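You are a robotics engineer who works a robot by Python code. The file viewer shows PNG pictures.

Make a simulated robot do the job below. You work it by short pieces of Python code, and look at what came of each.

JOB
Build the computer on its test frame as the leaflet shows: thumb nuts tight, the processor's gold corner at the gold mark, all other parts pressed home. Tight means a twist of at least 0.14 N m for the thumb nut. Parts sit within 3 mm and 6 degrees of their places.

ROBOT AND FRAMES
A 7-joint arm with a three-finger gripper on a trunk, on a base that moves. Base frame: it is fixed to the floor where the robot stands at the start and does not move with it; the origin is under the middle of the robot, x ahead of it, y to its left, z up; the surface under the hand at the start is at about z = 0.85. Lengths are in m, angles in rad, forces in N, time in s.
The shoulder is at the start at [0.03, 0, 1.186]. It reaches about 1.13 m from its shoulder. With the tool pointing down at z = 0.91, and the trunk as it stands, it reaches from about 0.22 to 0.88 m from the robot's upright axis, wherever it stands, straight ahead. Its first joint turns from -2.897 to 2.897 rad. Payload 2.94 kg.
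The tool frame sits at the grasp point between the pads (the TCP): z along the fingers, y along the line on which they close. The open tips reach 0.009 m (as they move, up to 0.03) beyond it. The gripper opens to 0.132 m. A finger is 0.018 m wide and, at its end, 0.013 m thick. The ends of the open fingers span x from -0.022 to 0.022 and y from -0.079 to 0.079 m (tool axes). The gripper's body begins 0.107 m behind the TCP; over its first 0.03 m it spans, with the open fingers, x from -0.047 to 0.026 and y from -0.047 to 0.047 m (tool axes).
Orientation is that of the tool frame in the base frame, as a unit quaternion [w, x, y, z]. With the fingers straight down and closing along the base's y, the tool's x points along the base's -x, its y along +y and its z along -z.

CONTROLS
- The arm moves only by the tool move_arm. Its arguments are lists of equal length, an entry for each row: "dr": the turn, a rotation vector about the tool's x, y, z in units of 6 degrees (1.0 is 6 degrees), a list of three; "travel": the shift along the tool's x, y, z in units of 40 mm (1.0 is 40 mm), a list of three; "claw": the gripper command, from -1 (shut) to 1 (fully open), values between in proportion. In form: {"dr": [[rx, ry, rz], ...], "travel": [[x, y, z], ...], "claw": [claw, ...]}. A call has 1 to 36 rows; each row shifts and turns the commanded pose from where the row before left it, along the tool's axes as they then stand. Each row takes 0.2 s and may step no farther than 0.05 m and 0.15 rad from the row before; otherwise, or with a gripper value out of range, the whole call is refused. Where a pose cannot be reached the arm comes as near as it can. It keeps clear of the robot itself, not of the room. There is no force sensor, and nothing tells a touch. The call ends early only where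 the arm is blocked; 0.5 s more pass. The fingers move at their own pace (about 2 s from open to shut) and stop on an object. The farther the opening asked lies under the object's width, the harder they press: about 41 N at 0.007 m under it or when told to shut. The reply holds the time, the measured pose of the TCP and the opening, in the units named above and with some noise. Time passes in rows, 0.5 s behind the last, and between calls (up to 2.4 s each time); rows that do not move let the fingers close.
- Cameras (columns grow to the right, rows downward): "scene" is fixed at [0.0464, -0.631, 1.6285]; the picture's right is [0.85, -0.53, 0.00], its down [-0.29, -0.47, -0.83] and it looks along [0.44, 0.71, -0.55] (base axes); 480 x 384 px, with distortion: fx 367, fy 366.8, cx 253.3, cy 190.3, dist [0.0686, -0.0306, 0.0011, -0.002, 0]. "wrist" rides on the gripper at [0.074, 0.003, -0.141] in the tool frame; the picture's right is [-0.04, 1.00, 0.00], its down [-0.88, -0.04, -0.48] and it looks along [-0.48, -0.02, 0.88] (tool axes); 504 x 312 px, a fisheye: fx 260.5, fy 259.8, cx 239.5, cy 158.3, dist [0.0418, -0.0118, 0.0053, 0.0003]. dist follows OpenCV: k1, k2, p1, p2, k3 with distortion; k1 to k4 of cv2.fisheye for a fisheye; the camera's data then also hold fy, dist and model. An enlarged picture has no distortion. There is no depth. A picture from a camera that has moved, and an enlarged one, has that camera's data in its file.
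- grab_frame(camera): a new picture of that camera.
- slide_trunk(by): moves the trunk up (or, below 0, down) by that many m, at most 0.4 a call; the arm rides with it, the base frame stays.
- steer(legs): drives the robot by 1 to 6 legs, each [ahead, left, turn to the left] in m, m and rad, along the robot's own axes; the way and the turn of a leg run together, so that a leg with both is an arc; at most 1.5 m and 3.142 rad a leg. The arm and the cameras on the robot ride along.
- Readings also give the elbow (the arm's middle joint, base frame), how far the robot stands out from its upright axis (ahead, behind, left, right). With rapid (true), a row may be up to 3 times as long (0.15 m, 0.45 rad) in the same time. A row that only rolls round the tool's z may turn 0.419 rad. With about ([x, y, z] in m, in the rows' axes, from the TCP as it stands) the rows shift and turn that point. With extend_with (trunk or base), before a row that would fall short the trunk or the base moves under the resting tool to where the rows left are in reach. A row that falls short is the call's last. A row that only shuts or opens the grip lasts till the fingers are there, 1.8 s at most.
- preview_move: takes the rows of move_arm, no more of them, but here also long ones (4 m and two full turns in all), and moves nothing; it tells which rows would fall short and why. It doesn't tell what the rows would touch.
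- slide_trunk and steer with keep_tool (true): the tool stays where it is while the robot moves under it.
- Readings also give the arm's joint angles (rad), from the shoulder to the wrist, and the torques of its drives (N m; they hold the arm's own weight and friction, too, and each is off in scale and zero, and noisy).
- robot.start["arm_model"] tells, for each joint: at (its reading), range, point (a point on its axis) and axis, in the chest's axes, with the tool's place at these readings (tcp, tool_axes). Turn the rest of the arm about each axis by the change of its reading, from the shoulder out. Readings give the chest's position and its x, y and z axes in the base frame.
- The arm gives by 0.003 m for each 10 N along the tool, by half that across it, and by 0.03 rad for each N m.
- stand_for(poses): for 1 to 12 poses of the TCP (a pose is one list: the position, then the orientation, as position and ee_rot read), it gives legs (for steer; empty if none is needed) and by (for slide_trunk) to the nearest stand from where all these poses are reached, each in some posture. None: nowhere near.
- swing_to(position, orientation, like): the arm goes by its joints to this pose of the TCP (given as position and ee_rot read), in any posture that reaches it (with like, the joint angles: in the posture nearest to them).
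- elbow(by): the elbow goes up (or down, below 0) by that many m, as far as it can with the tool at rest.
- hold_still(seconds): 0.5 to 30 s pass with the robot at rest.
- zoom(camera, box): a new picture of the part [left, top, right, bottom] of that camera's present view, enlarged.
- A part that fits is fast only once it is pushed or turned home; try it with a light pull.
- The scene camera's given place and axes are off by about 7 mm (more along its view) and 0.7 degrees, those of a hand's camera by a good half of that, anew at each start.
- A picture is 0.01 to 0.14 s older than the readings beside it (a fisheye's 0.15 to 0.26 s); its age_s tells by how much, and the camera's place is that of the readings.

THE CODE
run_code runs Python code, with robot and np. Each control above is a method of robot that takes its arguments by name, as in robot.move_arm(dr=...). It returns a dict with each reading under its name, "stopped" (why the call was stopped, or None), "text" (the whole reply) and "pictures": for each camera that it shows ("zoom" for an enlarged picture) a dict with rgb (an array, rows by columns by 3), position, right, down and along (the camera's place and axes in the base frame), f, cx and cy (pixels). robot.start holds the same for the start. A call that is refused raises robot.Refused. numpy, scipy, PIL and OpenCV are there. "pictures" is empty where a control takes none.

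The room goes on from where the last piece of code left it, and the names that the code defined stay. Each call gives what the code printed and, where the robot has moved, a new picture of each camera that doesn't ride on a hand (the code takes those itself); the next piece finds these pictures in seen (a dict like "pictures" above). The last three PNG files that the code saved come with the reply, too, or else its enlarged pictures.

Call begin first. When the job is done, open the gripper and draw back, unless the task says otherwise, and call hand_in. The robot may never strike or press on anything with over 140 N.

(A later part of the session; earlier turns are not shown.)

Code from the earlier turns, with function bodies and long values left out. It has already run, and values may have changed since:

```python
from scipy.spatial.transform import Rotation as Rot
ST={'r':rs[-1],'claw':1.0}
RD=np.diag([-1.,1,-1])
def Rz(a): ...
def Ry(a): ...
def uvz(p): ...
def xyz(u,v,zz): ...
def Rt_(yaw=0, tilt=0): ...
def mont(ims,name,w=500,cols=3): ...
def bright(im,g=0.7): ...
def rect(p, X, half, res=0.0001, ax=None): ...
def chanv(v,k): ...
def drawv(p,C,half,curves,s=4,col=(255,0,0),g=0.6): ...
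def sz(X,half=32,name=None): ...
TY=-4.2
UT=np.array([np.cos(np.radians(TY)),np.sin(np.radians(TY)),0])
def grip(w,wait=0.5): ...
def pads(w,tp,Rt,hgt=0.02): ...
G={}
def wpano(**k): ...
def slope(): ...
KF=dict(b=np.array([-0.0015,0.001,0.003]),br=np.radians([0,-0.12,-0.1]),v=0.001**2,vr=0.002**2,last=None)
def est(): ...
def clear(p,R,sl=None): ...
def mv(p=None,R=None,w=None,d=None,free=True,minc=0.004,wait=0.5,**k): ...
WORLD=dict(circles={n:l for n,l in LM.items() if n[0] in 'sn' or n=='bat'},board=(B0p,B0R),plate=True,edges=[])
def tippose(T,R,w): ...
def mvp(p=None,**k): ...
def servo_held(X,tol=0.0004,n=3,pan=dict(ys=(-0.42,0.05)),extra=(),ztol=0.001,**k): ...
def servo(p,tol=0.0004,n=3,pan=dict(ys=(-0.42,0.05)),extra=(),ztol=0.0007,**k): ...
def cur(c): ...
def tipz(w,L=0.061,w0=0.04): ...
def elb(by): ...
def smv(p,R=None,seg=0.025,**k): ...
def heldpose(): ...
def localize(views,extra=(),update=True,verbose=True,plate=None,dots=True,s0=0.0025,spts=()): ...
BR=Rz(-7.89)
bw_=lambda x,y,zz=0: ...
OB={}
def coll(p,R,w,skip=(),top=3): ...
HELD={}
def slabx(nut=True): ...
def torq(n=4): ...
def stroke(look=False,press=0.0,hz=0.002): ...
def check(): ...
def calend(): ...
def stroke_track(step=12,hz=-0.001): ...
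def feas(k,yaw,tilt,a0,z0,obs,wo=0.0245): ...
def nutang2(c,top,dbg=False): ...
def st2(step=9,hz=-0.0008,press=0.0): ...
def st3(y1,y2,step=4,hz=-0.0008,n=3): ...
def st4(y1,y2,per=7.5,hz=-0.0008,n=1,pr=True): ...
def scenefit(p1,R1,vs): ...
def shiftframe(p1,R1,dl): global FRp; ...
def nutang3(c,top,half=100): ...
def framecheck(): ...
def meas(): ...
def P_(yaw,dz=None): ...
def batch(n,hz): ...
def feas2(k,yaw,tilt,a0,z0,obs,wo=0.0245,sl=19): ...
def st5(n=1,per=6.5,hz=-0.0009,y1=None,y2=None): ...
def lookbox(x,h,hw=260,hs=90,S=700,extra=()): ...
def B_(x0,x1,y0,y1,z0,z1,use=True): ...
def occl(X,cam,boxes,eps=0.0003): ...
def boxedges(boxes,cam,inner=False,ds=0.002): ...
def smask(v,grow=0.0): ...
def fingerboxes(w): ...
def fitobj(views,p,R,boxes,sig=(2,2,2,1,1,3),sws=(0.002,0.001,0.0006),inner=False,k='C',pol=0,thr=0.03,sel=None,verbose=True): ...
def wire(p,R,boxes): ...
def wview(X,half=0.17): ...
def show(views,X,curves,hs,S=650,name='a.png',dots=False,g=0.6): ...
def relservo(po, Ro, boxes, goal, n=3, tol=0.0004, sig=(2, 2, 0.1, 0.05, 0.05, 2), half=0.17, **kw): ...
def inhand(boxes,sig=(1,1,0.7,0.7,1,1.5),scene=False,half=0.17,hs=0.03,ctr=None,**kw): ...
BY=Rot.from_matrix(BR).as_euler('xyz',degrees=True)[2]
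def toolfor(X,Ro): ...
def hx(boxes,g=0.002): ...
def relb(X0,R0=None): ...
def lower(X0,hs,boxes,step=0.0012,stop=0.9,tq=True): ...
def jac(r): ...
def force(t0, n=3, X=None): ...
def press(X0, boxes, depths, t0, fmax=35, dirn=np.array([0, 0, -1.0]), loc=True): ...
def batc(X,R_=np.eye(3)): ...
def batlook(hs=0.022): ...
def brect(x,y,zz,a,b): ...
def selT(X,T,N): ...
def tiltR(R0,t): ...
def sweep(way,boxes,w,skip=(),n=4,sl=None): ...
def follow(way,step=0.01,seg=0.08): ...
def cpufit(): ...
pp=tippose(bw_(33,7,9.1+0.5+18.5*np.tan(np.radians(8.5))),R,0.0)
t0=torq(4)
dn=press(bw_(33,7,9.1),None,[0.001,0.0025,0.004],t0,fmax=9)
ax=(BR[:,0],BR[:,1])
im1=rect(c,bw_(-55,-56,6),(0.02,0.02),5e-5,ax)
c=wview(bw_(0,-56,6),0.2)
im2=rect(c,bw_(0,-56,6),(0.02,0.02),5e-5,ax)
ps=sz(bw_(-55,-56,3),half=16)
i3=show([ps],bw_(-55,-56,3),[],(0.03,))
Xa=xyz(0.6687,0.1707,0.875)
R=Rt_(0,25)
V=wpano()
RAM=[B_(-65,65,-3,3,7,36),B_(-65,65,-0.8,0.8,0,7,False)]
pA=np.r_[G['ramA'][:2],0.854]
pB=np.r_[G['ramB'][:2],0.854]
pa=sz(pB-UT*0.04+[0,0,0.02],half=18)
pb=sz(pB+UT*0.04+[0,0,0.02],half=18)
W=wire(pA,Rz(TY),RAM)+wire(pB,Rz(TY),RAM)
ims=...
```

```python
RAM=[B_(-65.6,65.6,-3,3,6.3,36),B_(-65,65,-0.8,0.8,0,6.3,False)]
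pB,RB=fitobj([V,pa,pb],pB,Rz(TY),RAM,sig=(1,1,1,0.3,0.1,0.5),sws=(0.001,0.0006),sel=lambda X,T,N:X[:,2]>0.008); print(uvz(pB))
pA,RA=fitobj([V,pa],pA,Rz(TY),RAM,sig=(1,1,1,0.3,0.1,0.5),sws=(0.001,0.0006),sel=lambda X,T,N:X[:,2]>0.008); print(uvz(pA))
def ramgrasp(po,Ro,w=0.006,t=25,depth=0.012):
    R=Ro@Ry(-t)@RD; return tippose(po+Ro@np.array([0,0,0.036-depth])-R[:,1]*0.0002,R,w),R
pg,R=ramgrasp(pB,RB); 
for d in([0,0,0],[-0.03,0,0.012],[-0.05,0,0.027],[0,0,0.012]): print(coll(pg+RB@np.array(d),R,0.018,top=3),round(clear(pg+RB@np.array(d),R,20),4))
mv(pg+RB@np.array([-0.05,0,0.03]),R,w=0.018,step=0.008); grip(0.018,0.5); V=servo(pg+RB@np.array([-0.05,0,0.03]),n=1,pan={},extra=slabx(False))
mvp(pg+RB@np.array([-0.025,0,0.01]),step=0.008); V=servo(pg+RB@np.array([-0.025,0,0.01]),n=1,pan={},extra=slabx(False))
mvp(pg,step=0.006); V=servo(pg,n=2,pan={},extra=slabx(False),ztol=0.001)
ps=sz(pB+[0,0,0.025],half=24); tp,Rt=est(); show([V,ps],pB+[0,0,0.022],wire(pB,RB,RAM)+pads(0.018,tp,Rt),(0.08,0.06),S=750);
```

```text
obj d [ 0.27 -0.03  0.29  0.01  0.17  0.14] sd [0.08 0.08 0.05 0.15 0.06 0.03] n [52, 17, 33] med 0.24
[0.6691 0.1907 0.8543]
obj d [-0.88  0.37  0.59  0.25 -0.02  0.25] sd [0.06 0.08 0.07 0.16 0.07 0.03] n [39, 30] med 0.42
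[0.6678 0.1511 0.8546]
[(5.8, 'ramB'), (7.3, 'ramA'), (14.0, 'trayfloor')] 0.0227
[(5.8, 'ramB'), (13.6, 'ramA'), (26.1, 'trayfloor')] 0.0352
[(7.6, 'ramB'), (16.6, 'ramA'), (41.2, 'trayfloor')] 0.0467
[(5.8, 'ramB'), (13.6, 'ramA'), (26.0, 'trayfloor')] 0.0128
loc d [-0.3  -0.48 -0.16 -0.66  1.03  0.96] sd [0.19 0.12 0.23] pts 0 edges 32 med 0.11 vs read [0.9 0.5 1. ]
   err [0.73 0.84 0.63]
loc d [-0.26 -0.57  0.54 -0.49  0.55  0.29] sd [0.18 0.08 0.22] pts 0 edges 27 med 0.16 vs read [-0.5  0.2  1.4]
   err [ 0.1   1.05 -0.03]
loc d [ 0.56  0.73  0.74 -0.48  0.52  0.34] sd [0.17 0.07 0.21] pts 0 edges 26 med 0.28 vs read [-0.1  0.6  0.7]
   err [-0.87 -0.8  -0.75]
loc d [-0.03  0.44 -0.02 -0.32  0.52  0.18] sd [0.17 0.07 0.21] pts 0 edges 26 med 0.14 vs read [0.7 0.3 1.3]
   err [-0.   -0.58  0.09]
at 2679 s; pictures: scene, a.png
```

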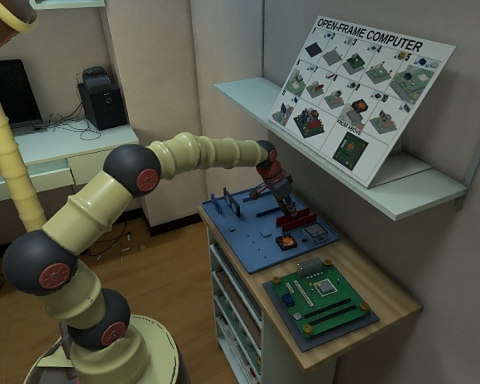

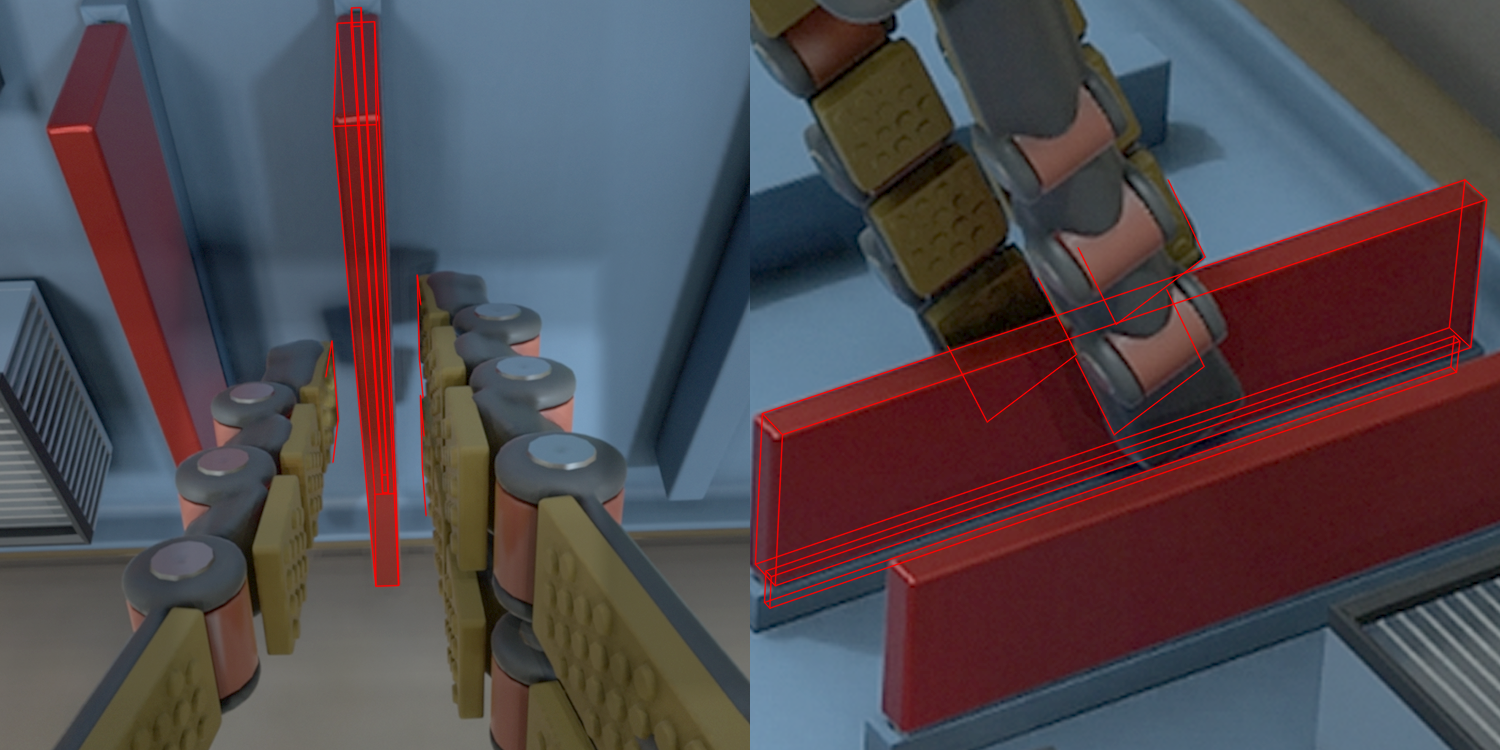

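```python
V=servo(pg,n=2,pan={},extra=slabx(False),ztol=0.001); t0=torq(3)
tp,Rt=est(); HELD.clear(); HELD.update(p=Rt.T@(pB-tp),R=Rt.T@Rz(TY)); o=grip(0.0,1.2); print(o,force(t0).round(1)); HELD['w']=o
WORLD['edges']=[f for f in WORLD['edges'] if f.nm!='ramB']; del OB['ramB']; OB['holdB']=('b',np.r_[pB[:2],0.8562],Rz(TY),np.array([0.068,0.004,0.0034]))
mvp(d=[0,0,0.003],step=0.001,free=False); print(force(t0).round(1)); mvp(d=[0,0,0.008],step=0.002); print(force(t0).round(1))
V=wpano(); localize(V,hx(RAM[:1]))
def ramlook(sig=(1,1,1,1,1,1),S=600):
    po,Ro=heldpose(); V=wpano(); V=cur(V); pa=sz(po+Ro@np.array([-0.045,0,0.015]),half=18); pb=sz(po+Ro@np.array([0.045,0,0.015]),half=18)
    p2,R2=fitobj([V,pa,pb],po,Ro,RAM,sig=sig,sws=(0.001,0.0006),sel=lambda X,T,N:X[:,2]>0.008); tp,Rt=est(); HELD.update(p=Rt.T@(p2-tp),R=Rt.T@R2)
    print('held',(HELD['p']*1000).round(2),'world rpy',Rot.from_matrix(R2).as_euler('xyz',degrees=True).round(2),'open',ST['r']['opening']); W=wire(p2,R2,RAM)
    return show([V],p2+[0,0,0.02],W,(0.075,),S=S)+show([pa],p2+R2@np.array([-0.05,0,0.015]),W,(0.03,),S=S)+show([pb],p2+R2@np.array([0.05,0,0.015]),W,(0.03,),S=S)
mont(ramlook(),'a.png',w=600)
```

```text
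loc d [-0.02  0.01 -0.   -0.3   0.45  0.09] sd [0.17 0.07 0.2 ] pts 0 edges 26 med 0.14 vs read [0.7 0.3 1.3]
   err [ 0.01 -0.59  0.09]
loc d [ 0.02 -0.23  0.15 -0.33  0.45  0.19] sd [0.17 0.07 0.2 ] pts 0 edges 26 med 0.15 vs read [0.4 0.1 0.4]
   err [ 0.04  0.19 -0.1 ]
0.0069 [ 0.3  1.2 -0.4]
[-0.3  0.1 -0.4]
[-0.3 -0.3 -0.1]
loc d [ 0.21  0.39 -0.06 -0.01 -0.02  0.1 ] sd [0.28 0.23 0.5 ] pts 0 edges 15 med 0.05 vs read [0.7 0.8 2. ]
obj d [ 0.1  -0.22 -1.15  0.04 -0.27 -0.85] sd [0.12 0.2  0.19 0.36 0.24 0.05] n [15, 17, 25] med 0.26
held [10.51  0.18 51.24] world rpy [ 0.03 -0.29 -5.04] open 0.0069
at 2691 s; pictures: scene, a.png
```

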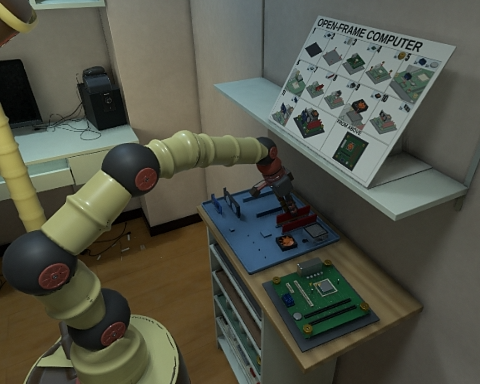

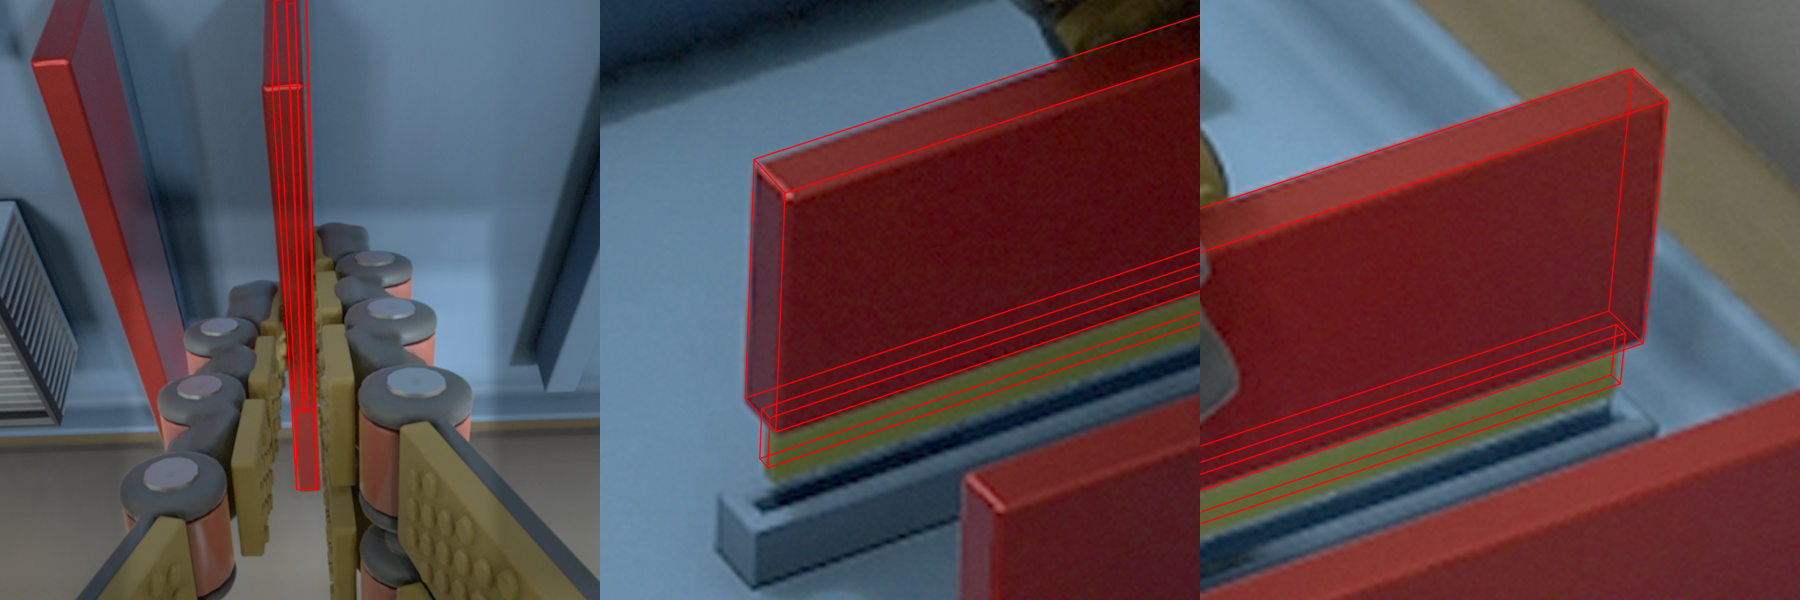

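```python
RAM=[B_(-65.5,65.5,-3,3,6.3,36),B_(-64.3,64.3,-0.8,0.8,-1.3,6.3,False)]
po,Ro=heldpose(); Xs2=bw_(0,-68,1.3)
way=[(po-UT*0.04+[0,0,0.015],Ro),(xyz(0.54,0.1907,0.915),Ro),(bw_(0,60,48),BR),(Xs2+[0,0,0.04],BR),(Xs2+[0,0,0.018],BR)]
sweep(way,RAM,0.007)
follow(way[:4],step=0.015,seg=0.12)
if slope()>22: elb(-0.04)
KF['v']=0.002**2; KF['vr']=0.003**2; V=servo_held(way[3][0],extra=hx(RAM[:1]),n=1,pan={})
follow(way[4:],step=0.006); V=servo_held(way[4][0],extra=hx(RAM[:1]),n=1,pan={})
mont(ramlook(),'a.png',w=600); print(relb(Xs2))
```

```text
fingers (19.1, 'ramA') part (5.3, 'holdB') shelf 9
fingers (22.7, 'ramA') part (19.2, 'cpuped') shelf 9
fingers (31.6, 'io') part (13.2, 'io') shelf 9
fingers (31.5, 'io') part (23.3, 'io') shelf 9
fingers (28.5, 'slot2') part (11.5, 'nutFR') shelf 9
slope 20.3 clear 0.0377 dev [ 0.2 -1.6 -0.3]
slope 17.2 clear 0.0952 dev [-0.5  1.6 -2.2]
slope 17.9 clear 0.0847 dev [-1.1 -1.1 -4. ]
slope 18.3 clear 0.0955 dev [-2.9  2.9 -2.2]
loc d [-0.26  0.96  0.45 -0.79  0.81 -2.44] sd [0.09 0.08 0.09] pts 21 edges 79 med 0.12 vs read [0.7 0.  1.1]
   err [ 2.33 -2.83  1.04]
slope 20.8 clear 0.1067 dev [ 0.4  0.5 -1.7]
loc d [ 0.65  0.65  0.16  3.23 -0.73  2.42] sd [0.06 0.05 0.08] pts 21 edges 72 med 0.24 vs read [0.3 0.3 1.4]
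   err [-0.8  -1.06  0.29]
obj d [-0.31  0.58  1.07  0.73 -0.48  0.28] sd [0.14 0.26 0.16 0.38 0.13 0.06] n [11, 20, 25] med 0.4
held [10.34  0.77 50.14] world rpy [ 1.06 -0.55 -7.84] open 0.0069
(array([ 0.34,  1.76, 18.78]), array([ 0.98, -0.48,  0.48]))
at 2707 s; pictures: scene, a.png
```

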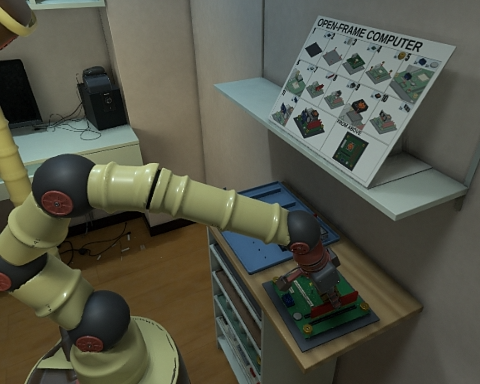

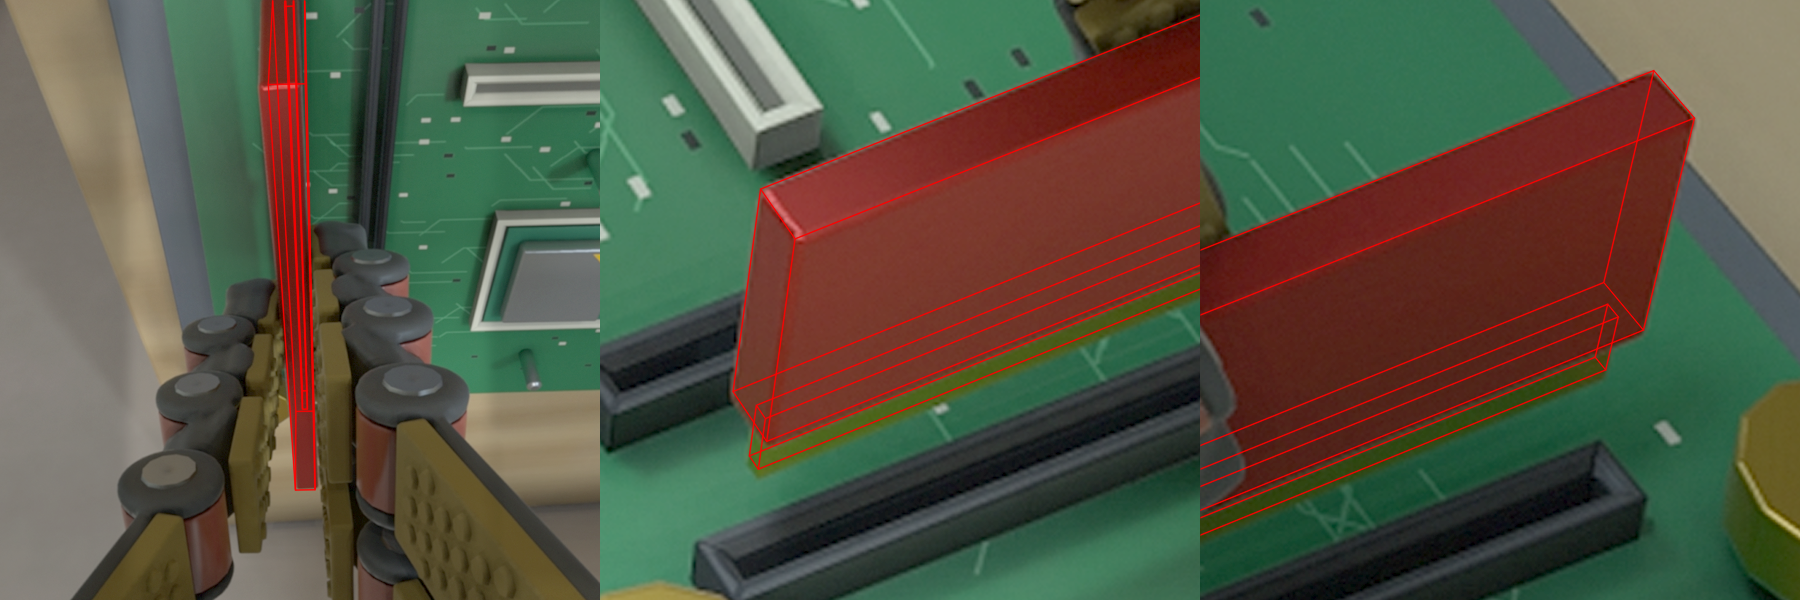

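```python
def ramviews():
    po,Ro=heldpose(); return [wview(po+Ro@np.array(a),h) for a,h in(([-0.065,0,0.017],0.17),([-0.02,0,0.036],0.17),([0.045,0,0.036],0.17))]
vs=ramviews(); po,Ro=heldpose(); W=wire(po,Ro,RAM)
pts=[po+Ro@np.array(a) for a in([-0.065,0,0.017],[-0.02,0,0.036],[0.045,0,0.036])]
ims=[drawv(v,X,250,[],1.1) for v,X in zip(vs,pts)]+[drawv(v,X,250,W,1.1) for v,X in zip(vs,pts)]
mont(ims,'a.png',w=550)
```

```text
at 2707 s; pictures: a.png
```

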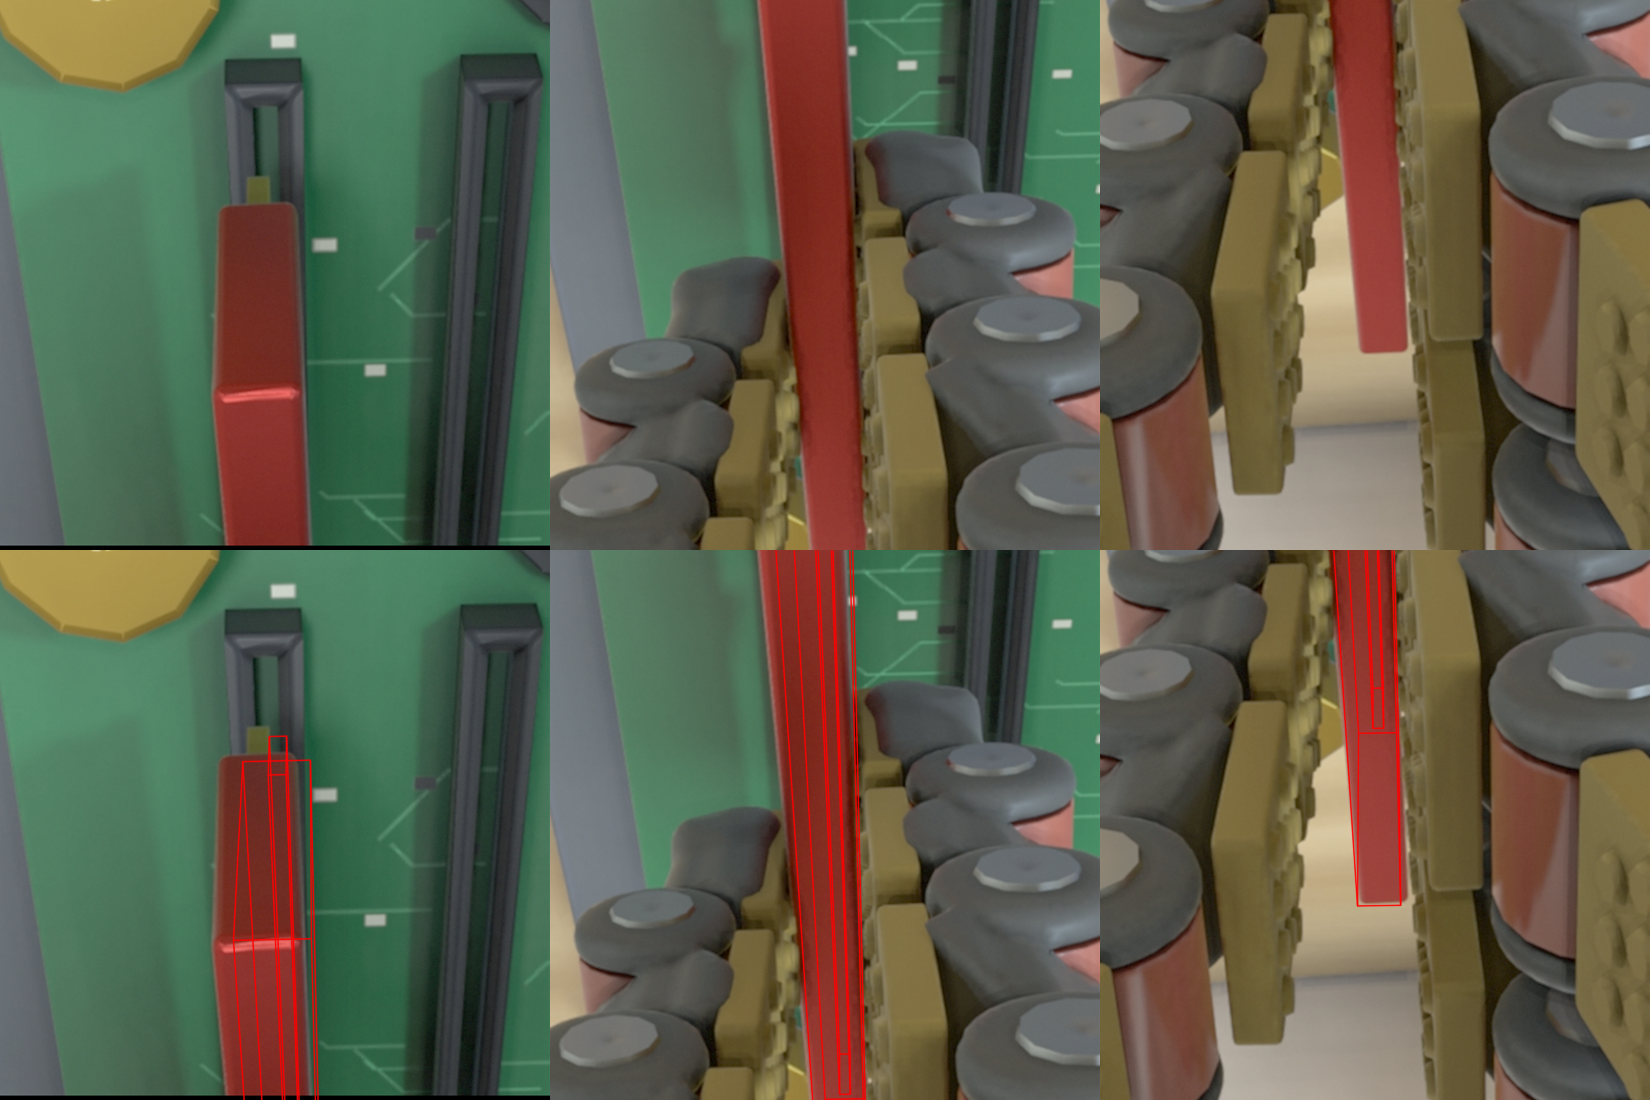

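```python
_chanv=chanv
def chanv(v,k):
    if k=='red': return np.log(v[...,0]+15)-np.log(v[...,1]+15)
    if k=='blue': return np.log(v[...,2]+15)-np.log(v[...,0]+15)
    return _chanv(v,k)
FB={'m':1}
_fb=fingerboxes
def fingerboxes(w):
    if FB['m']==1: return _fb(w)
    t=tipz(w)*1000; w=w*500; out=[]
    for s,x0,x1 in((-1,-10,10),(1,3,23),(1,-23,-3)): out+=[B_(x0,x1,s*(w+0.7),s*(w+15),t-21,t+1),B_(x0-1,x1+1,s*(w+0.7),s*(w+22),t-90,t-21)]
    return out
RAM=[B_(-65.5,65.5,-3.35,3.35,6.3,36),B_(-64.3,64.3,-0.95,0.95,-1.5,6.3,False)]
def ramfit(sig=(1,1,1,1,1,1),sws=(0.002,0.001,0.0005),S=550):
    po,Ro=heldpose(); vs=ramviews(); pa=sz(po+Ro@np.array([-0.045,0,0.015]),half=18); pb=sz(po+Ro@np.array([0.045,0,0.015]),half=18); FB['m']=0
    p2,R2=fitobj(vs+[pa,pb],po,Ro,RAM,sig=sig,sws=sws,k='red',pol=1,thr=0.06,sel=lambda X,T,N:X[:,2]>0.008); FB['m']=1; tp,Rt=est(); HELD.update(p=Rt.T@(p2-tp),R=Rt.T@R2)
    print('held',(HELD['p']*1000).round(2),'rel tool',np.degrees(Rot.from_matrix((Ry(-25)@RD@HELD['R'])).as_rotvec()).round(2),'open',ST['r']['opening']); W=wire(p2,R2,RAM)
    pts=[p2+R2@np.array(a) for a in([-0.065,0,0.017],[-0.02,0,0.036],[0.045,0,0.036])]
    return [drawv(v,X,250,W,1.1) for v,X in zip(vs,pts)]+show([pa],p2+R2@np.array([-0.055,0,0.01]),W,(0.022,),S=S)+show([pb],p2+R2@np.array([0.055,0,0.01]),W,(0.022,),S=S)
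ims=ramfit(); ims=ramfit(sws=(0.0008,0.0004)); print(relb(Xs2)); mont(ims,'a.png',w=550)
```

```text
obj d [-0.93 -1.35 -0.18 -1.75  0.87  0.63] sd [0.07 0.09 0.08 0.15 0.1  0.03] n [26, 27, 18, 24, 24] med 0.61
held [11.29 -0.56 49.93] rel tool [-0.92 -0.09 -0.34] open 0.0069
obj d [ 0.01  0.11 -0.01  0.19  0.03  0.04] sd [0.07 0.08 0.08 0.14 0.1  0.03] n [26, 28, 28, 24, 24] med 0.52
held [11.28 -0.46 49.95] rel tool [-0.73 -0.06 -0.3 ] open 0.0069
(array([-0.57,  0.51, 18.56]), array([-0.58,  0.41,  1.15]))
at 2707 s; pictures: a.png
```

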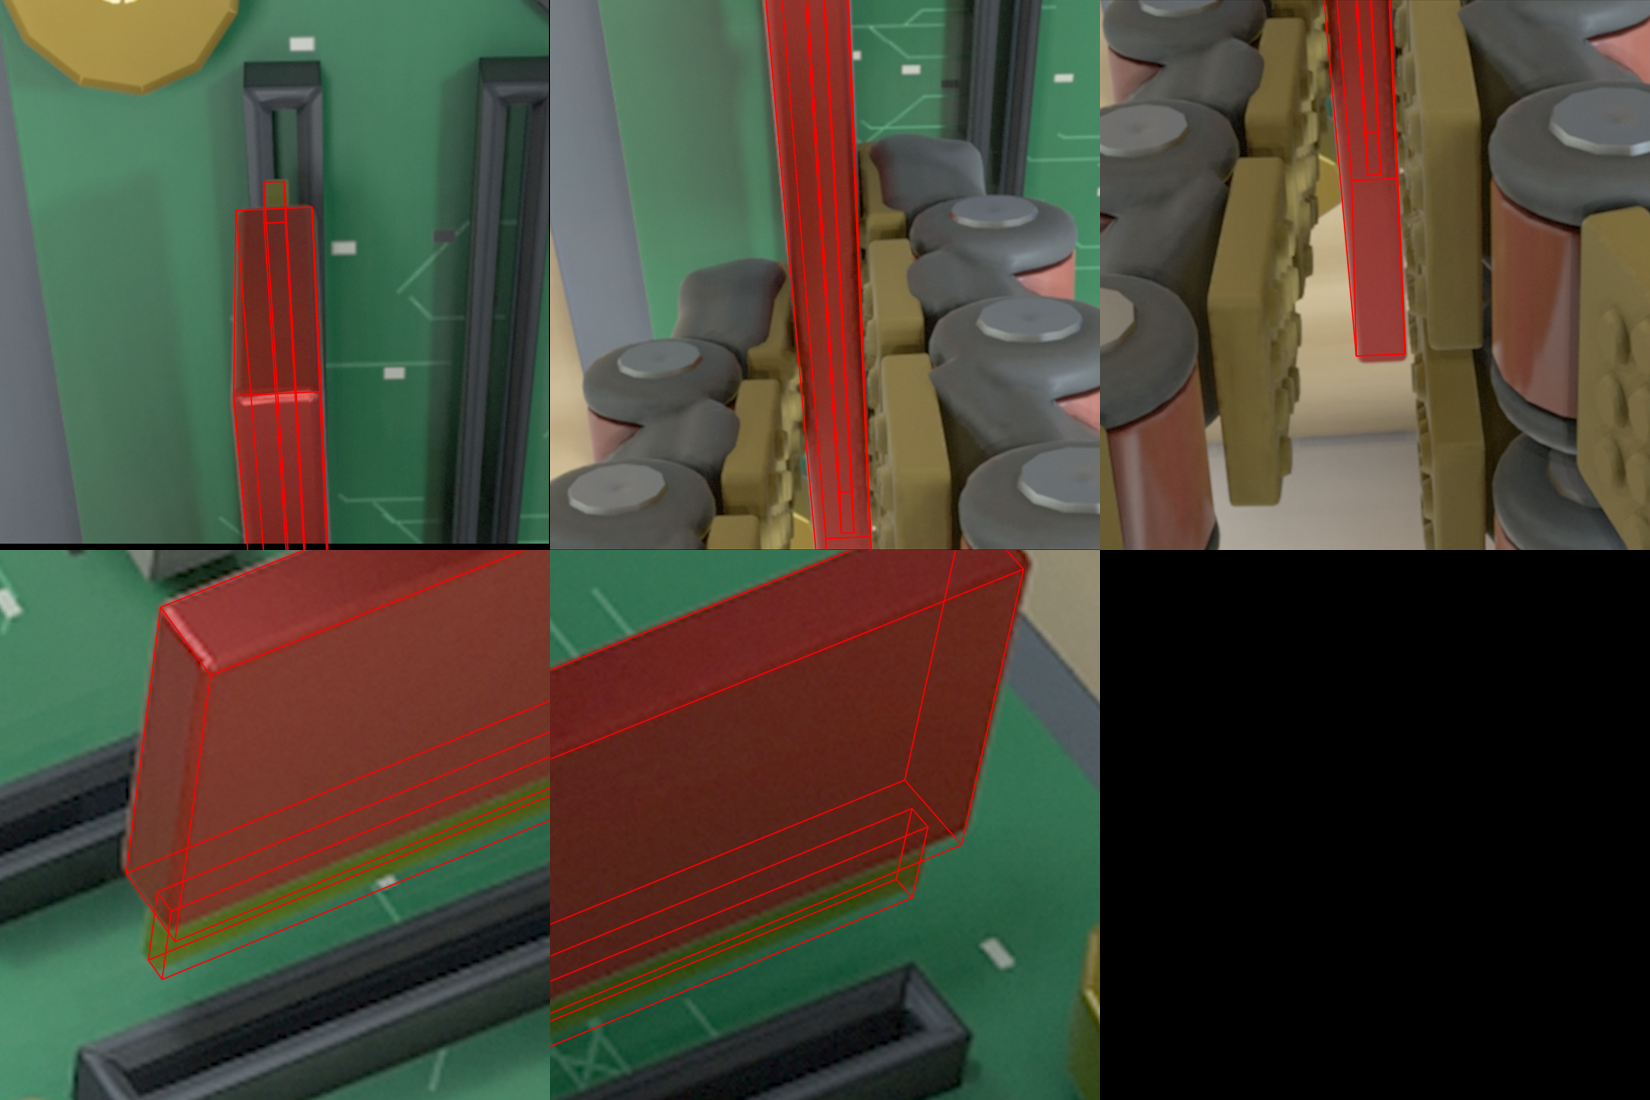

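```python
RAM=[B_(-65.7,65.7,-3.35,3.35,7.5,36),B_(-64.8,64.8,-0.95,0.95,0,7.5,False)]
Xs2=bw_(0,-68,0)
def slotc(x,y,lx,ly,li,wi,h=6): return [brect(x,y,h,lx,ly),brect(x,y,h-1.5,li,wi)]
def ramfit(sig=(1,1,1,1,1,1),sws=(0.001,0.0005),S=550,ex=()):
    po,Ro=heldpose(); vs=ramviews(); pa=sz(po+Ro@np.array([-0.045,0,0.015]),half=18); pb=sz(po+Ro@np.array([0.045,0,0.015]),half=18); FB['m']=0
    p2,R2=fitobj(vs+[pa,pb],po,Ro,RAM,sig=sig,sws=sws,k='red',pol=1,thr=0.06,sel=lambda X,T,N:(X[:,2]>0.008)|(np.abs(T[:,1])>0.5)); FB['m']=1; tp,Rt=est(); HELD.update(p=Rt.T@(p2-tp),R=Rt.T@R2)
    print('held',(HELD['p']*1000).round(2),'rel tool',np.degrees(Rot.from_matrix((Ry(-25)@RD@HELD['R'])).as_rotvec()).round(2),'open',ST['r']['opening']); W=wire(p2,R2,RAM)+list(ex)
    pts=[p2+R2@np.array(a) for a in([-0.065,0,0.017],[-0.02,0,0.036],[0.045,0,0.036])]
    return [drawv(vs[0],pts[0],250,W,1.1)]+show([pa],p2+R2@np.array([-0.055,0,0.008]),W,(0.022,),S=S)+show([pb],p2+R2@np.array([0.055,0,0.008]),W,(0.022,),S=S)
ims=ramfit()
p,R=toolfor(Xs2+[0,0,0.010],BR); mv(p,R,step=0.003); V=servo_held(Xs2+[0,0,0.010],extra=hx(RAM[:1]),n=1,pan={}); print(relb(Xs2))
p,R=toolfor(Xs2+[0,0,0.009],BR); mv(p,R,step=0.003); V=servo_held(Xs2+[0,0,0.009],extra=hx(RAM[:1]),n=1,pan={})
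ims=ramfit(ex=slotc(0,-68,135.4,7.4,130.4,2.3)); print(relb(Xs2)); mont(ims,'a.png',w=580)
```

```text
obj d [ 0.06  0.1  -0.07  0.1   0.12  0.08] sd [0.06 0.08 0.08 0.13 0.1  0.03] n [31, 27, 19, 26, 25] med 0.42
held [11.26 -0.35 50.04] rel tool [-0.63  0.06 -0.22] open 0.0069
loc d [-0.09 -0.17 -0.34 -0.42  2.06 -0.81] sd [0.05 0.04 0.07] pts 20 edges 67 med 0.19 vs read [ 0.1 -0.6  0.1]
   err [0.27 0.11 0.48]
(array([-0.24, -0.14,  9.52]), array([-0.05,  0.17, -0.06]))
loc d [-0.59 -0.17  0.04  1.65 -3.6  -0.96] sd [0.05 0.04 0.07] pts 20 edges 68 med 0.23 vs read [-1.3 -0.3 -0.8]
   err [ 0.3   0.07 -0.17]
obj d [-0.3  -0.1   0.42 -0.04 -0.49 -0.33] sd [0.06 0.08 0.07 0.14 0.09 0.03] n [31, 28, 26, 28, 25] med 0.59
held [11.35 -0.44 49.53] rel tool [-0.67 -0.43 -0.55] open 0.0069
(array([-0.57, -0.19,  9.59]), array([ 0.11, -0.72, -0.39]))
at 2709 s; pictures: scene, a.png
```

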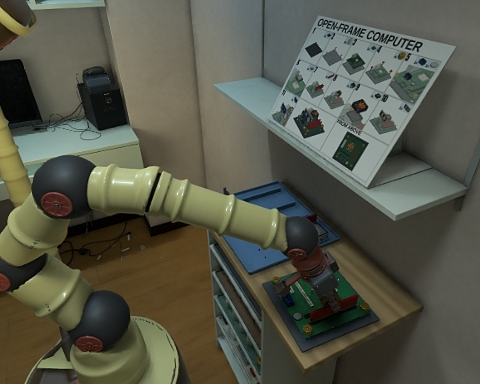

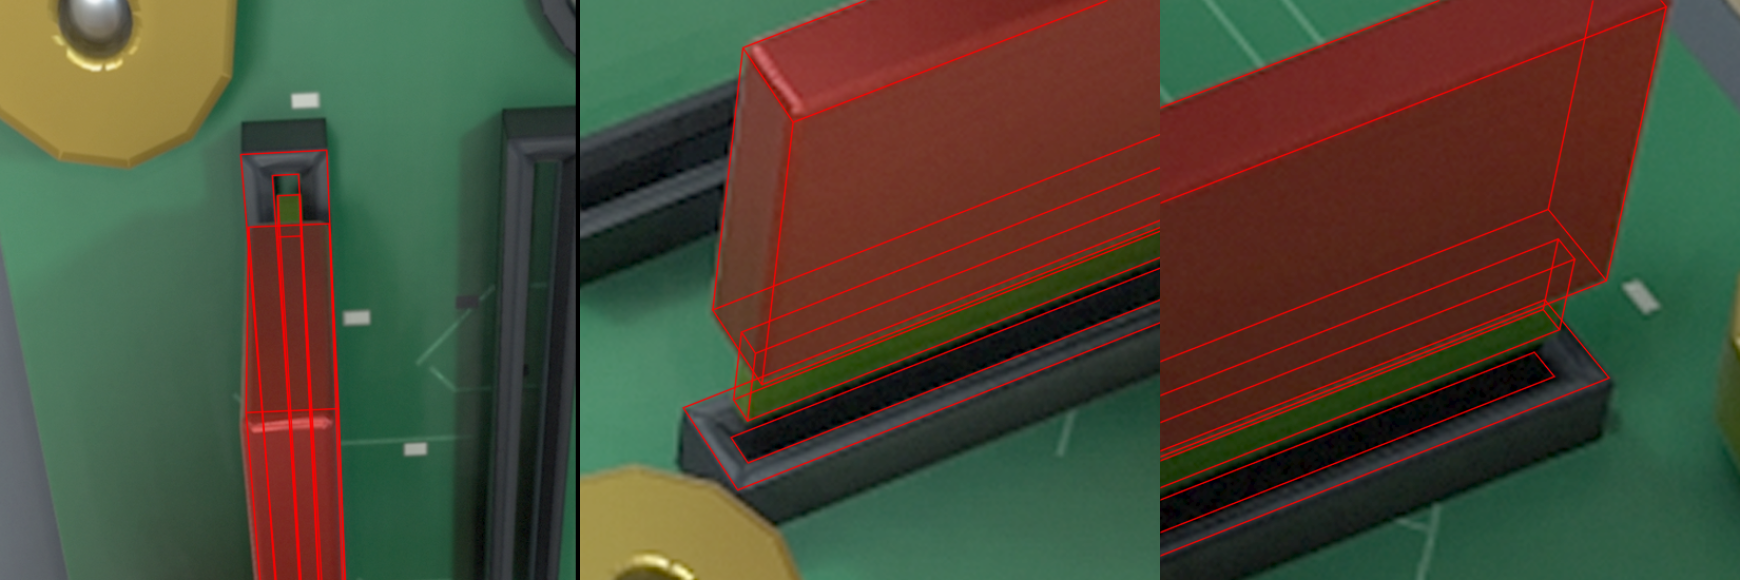

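```python
HELD['R']=(Ry(-25)@RD).T@Rot.from_rotvec(np.radians([-0.65,-0.15,-0.38])).as_matrix(); HELD['p']=np.array([11.3,-0.4,49.8])*1e-3
p,R=toolfor(Xs2+[0,0,0.0075],BR); mv(p,R,step=0.002); V=servo_held(Xs2+[0,0,0.0075],extra=hx(RAM[:1]),n=2,tol=0.0005); print(relb(Xs2)); t0=torq(4)
def lower2(X0,hs,boxes,t0,fmax=7,pan=dict(ys=(-0.42,0.05)),R0=None,lat=1.0):
    for h in hs:
        po,Ro=heldpose(); e=X0+[0,0,h]-po; e[:2]*=lat
        mvp(d=e,step=0.001,free=False); V=servo_held(X0+[0,0,h],extra=hx(boxes),n=1,verbose=False,pan=pan); d,a=relb(X0,R0); F=force(t0,2); print('h',h*1000,d,a,F.round(1),ST['r']['opening'])
        if d[2]-h*1000>1.2 or np.linalg.norm(F)>fmax: return False
    return True
lower2(Xs2,[0.0055,0.004,0.0025,0.001],RAM[:1],t0)
def ramshow(ex=()):
    po,Ro=heldpose() if 'p' in HELD else ex; W=wire(po,Ro,RAM); pa=sz(po+Ro@np.array([-0.045,0,0.015]),half=18); pb=sz(po+Ro@np.array([0.045,0,0.015]),half=18); X=po+Ro@np.array([-0.065,0,0.017]); c=wview(X)
    mont([drawv(c,X,250,W,1.1)]+show([pa],po+Ro@np.array([-0.055,0,0.012]),W,(0.022,),S=550)+show([pb],po+Ro@np.array([0.055,0,0.012]),W,(0.022,),S=550),'a.png',w=580)
ramshow()
```

```text
loc d [ 0.22  0.66  0.58 -1.1   1.41  4.2 ] sd [0.05 0.04 0.07] pts 20 edges 67 med 0.18 vs read [-0.   0.3  0.4]
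   err [-0.15 -0.7  -0.57]
loc d [-0.81 -0.34  0.93 -0.13  0.12  0.21] sd [0.05 0.04 0.07] pts 20 edges 66 med 0.13 vs read [-0.4  0.3  0.1]
   err [ 0.87  0.31 -1.09]
(array([-0.8 , -0.42,  8.59]), array([-0.1 ,  0.16,  0.27]))
   err [-0.43  0.59  0.5 ]
h 5.5 [ 0.51 -0.52  5.  ] [-0.11  0.17  0.21] [ 0.5 -0.7 -0. ] 0.0069
   err [-0.49  0.42 -0.67]
h 4.0 [ 0.55 -0.34  4.67] [-0.14  0.15  0.11] [ 0.2 -1.   0.4] 0.0069
   err [-0.04  0.28  1.65]
h 2.5 [ 0.08 -0.27  0.85] [-0.24  0.02  0.15] [-2.1 -0.4 -1.2] 0.0069
   err [-0.07  0.25  0.12]
h 1.0 [ 0.1  -0.23  0.88] [-0.24 -0.05  0.16] [-1.2 -0.9 -1.3] 0.0069
at 2723 s; pictures: scene, a.png
```

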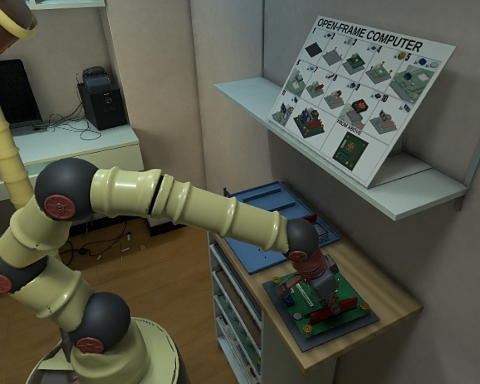

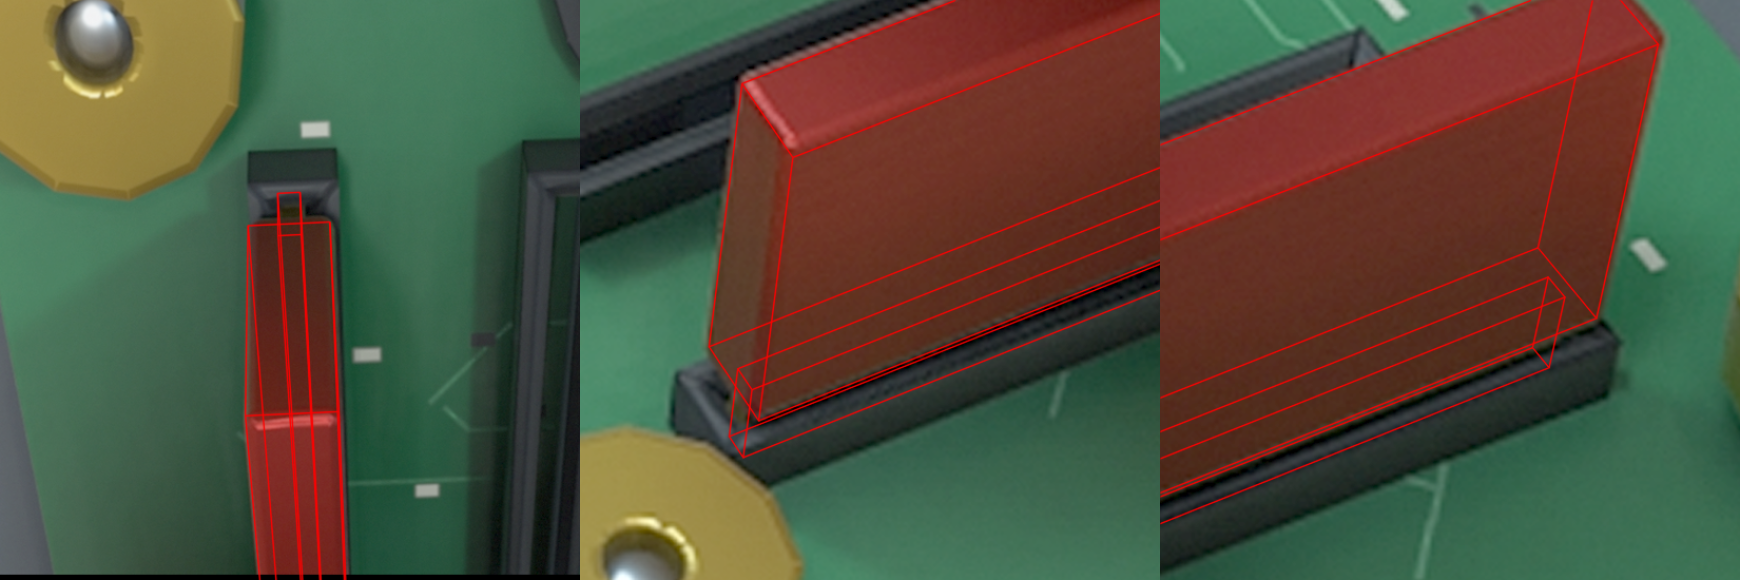

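```python
dn=press(Xs2,RAM[:1],[0.002,0.004,0.007,0.009],t0,fmax=20)
dn2=press(Xs2,RAM[:1],[dn,dn+0.002,dn+0.0035],t0,dirn=np.array([0,0,1.]),fmax=8)
mvp(d=[0,0,dn-dn2-0.0002],step=0.0015,free=False)
ramshow()
```

```text
d 2.0 F [-1.  -1.2  2.8] [ 0.1  -0.19  0.89] 0.0069
d 4.0 F [-1.1 -1.   4.4] [ 0.1  -0.18  0.89] 0.0069
!! reading off by [ 0.  -1.2  6.3]
d 7.0 F [-2.6 -0.4  9.6] [ 0.11 -0.19  0.87] 0.0069
!! reading off by [ 0.  -1.2  8.3]
d 9.0 F [-2.7 -0.8 12.3] [ 0.11 -0.2   0.86] 0.0069
d 9.0 F [-1.6 -1.  -4.1] [ 0.09 -0.17  0.89] 0.0069
d 11.0 F [-1.8 -0.5 -8.9] [ 0.08 -0.15  0.88] 0.0069
at 2741 s; pictures: scene, a.png
```

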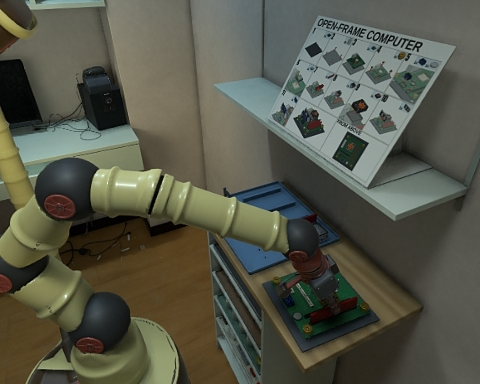

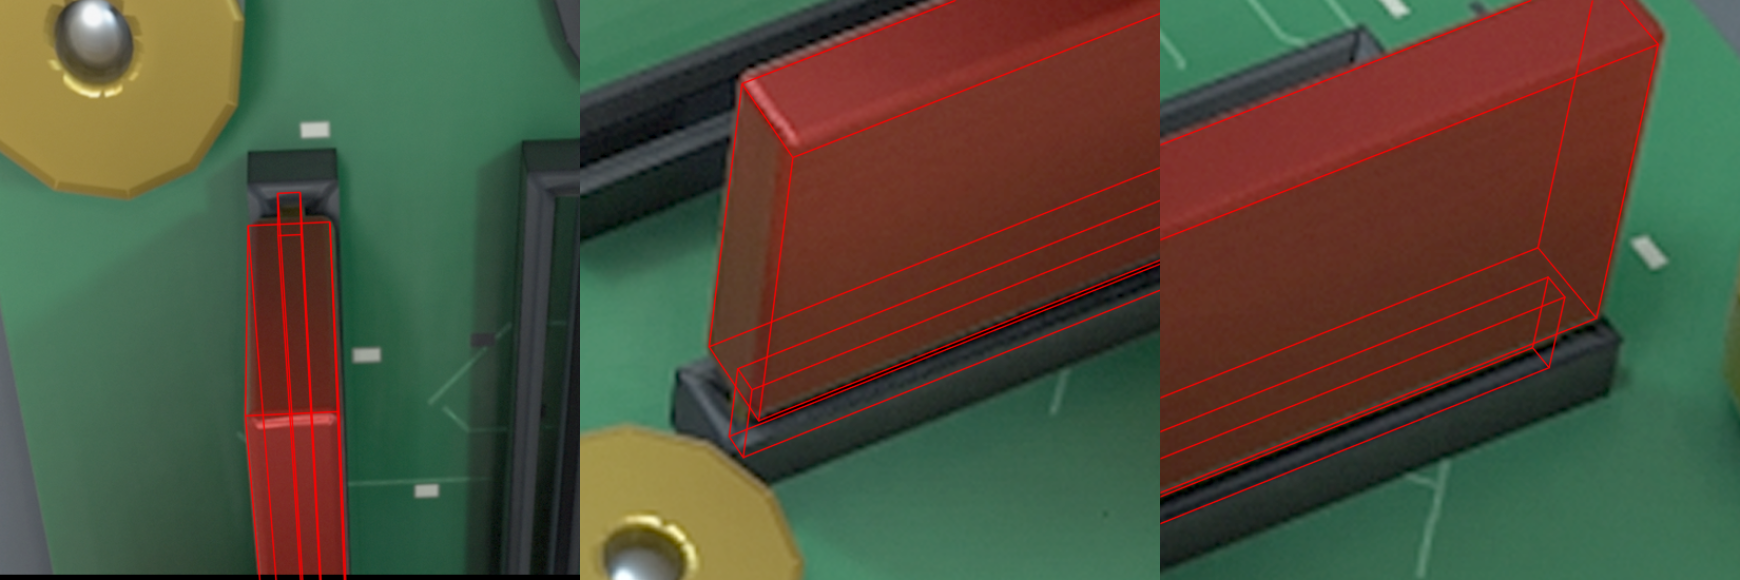

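```python
grip(0.016,0.8); HELD.clear(); OB['ram2']=('b',bw_(0,-68,22),BR.copy(),np.array([0.066,0.0035,0.015]))
WORLD['edges']=[f for f in WORLD['edges'] if f.nm!='Bs2']
mvp(d=[0,0,0.012],step=0.004,free=False); mvp(d=[0,0,0.025],step=0.008); KF['v']=0.002**2; KF['vr']=0.003**2; V=wpano(); localize(V,slabx(False)); framecheck()
R=Rt_(0,25)
smv(tippose(xyz(0.53,0.0,0.935),R,0.018),R,seg=0.2,w=0.018); smv(tippose(xyz(0.56,0.15,0.925),R,0.018),R,seg=0.2)
pA=np.r_[xyz(0.6687,0.1508,0)[:2],0.8543]; RA=Rz(TY); pg,R=ramgrasp(pA,RA)
for d in([0,0,0],[-0.025,0,0.01],[-0.05,0,0.03],[0,0,0.012]): print(coll(pg+RA@np.array(d),R,0.018,top=3),round(clear(pg+RA@np.array(d),R,20),4))
smv(pg+RA@np.array([-0.05,0,0.03]),R,seg=0.1)
if slope()>19: elb(-0.03)
KF['v']=0.002**2; KF['vr']=0.003**2; V=servo(pg+RA@np.array([-0.05,0,0.03]),n=1,pan={},extra=slabx(False))
def ramfree(po,Ro,sig=(1,1,0.5,0.2,0.1,0.5)):
    vs=[wview(po+Ro@np.array(a)) for a in([-0.065,0,0.02],[0.0,0,0.036])]; pa=sz(po+Ro@np.array([-0.045,0,0.02]),half=18); pb=sz(po+Ro@np.array([0.045,0,0.02]),half=18)
    p2,R2=fitobj(vs+[pa,pb],po,Ro,RAM,sig=sig,sws=(0.0015,0.0006),k='red',pol=1,thr=0.06,sel=lambda X,T,N:(X[:,2]>0.009)); W=wire(p2,R2,RAM)
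    return p2,R2,[drawv(vs[0],p2+R2@np.array([-0.065,0,0.02]),250,W,1.1)]+show([pa],p2+R2@np.array([-0.055,0,0.02]),W,(0.025,),S=550)+show([pb],p2+R2@np.array([0.055,0,0.02]),W,(0.025,),S=550)
p2,R2,ims=ramfree(pA,RA); print(uvz(p2)); mont(ims,'a.png',w=550)
```

```text
loc d [-0.01  0.32  0.96  0.65  0.19  0.65] sd [0.07 0.07 0.09] pts 22 edges 77 med 0.1 vs read [-0.4  1.1  1.5]
scene shift [ 0.117 -0.138 -0.032] n 64 med 0.36
!! reading off by [3.5 1.  6.1]
slope 18.9 clear 0.1001 dev [3.5 1.  6.1]
slope 20.2 clear 0.0838 dev [ 2.6 -1.9  4.2]
[(5.7, 'ramA'), (9.9, 'hs'), (14.0, 'trayfloor')] 0.0236
[(5.7, 'ramA'), (12.8, 'hs'), (21.8, 'holdB')] 0.0335
[(9.6, 'ramA'), (33.7, 'fan'), (39.7, 'holdB')] 0.0471
[(5.7, 'ramA'), (10.0, 'hs'), (23.4, 'holdB')] 0.0139
slope 23.1 clear 0.0475 dev [ 0.2  0.7 -0.3]
slope 20.1 [-0.232, -0.445, 1.15, 1.208, -0.182, 0.813, 0.405] None
loc d [-0.14 -0.43  1.73 -0.17  0.1   0.49] sd [0.24 0.18 0.35] pts 0 edges 31 med 0.08 vs read [-0.2 -0.7  2.4]
   err [-0.37 -1.34  1.18]
obj d [ 0.36 -0.34 -0.98 -0.28  0.01 -0.11] sd [0.07 0.07 0.06 0.13 0.08 0.03] n [19, 35, 26, 33] med 0.47
[0.6691 0.1505 0.8533]
at 2754 s; pictures: scene, a.png
```

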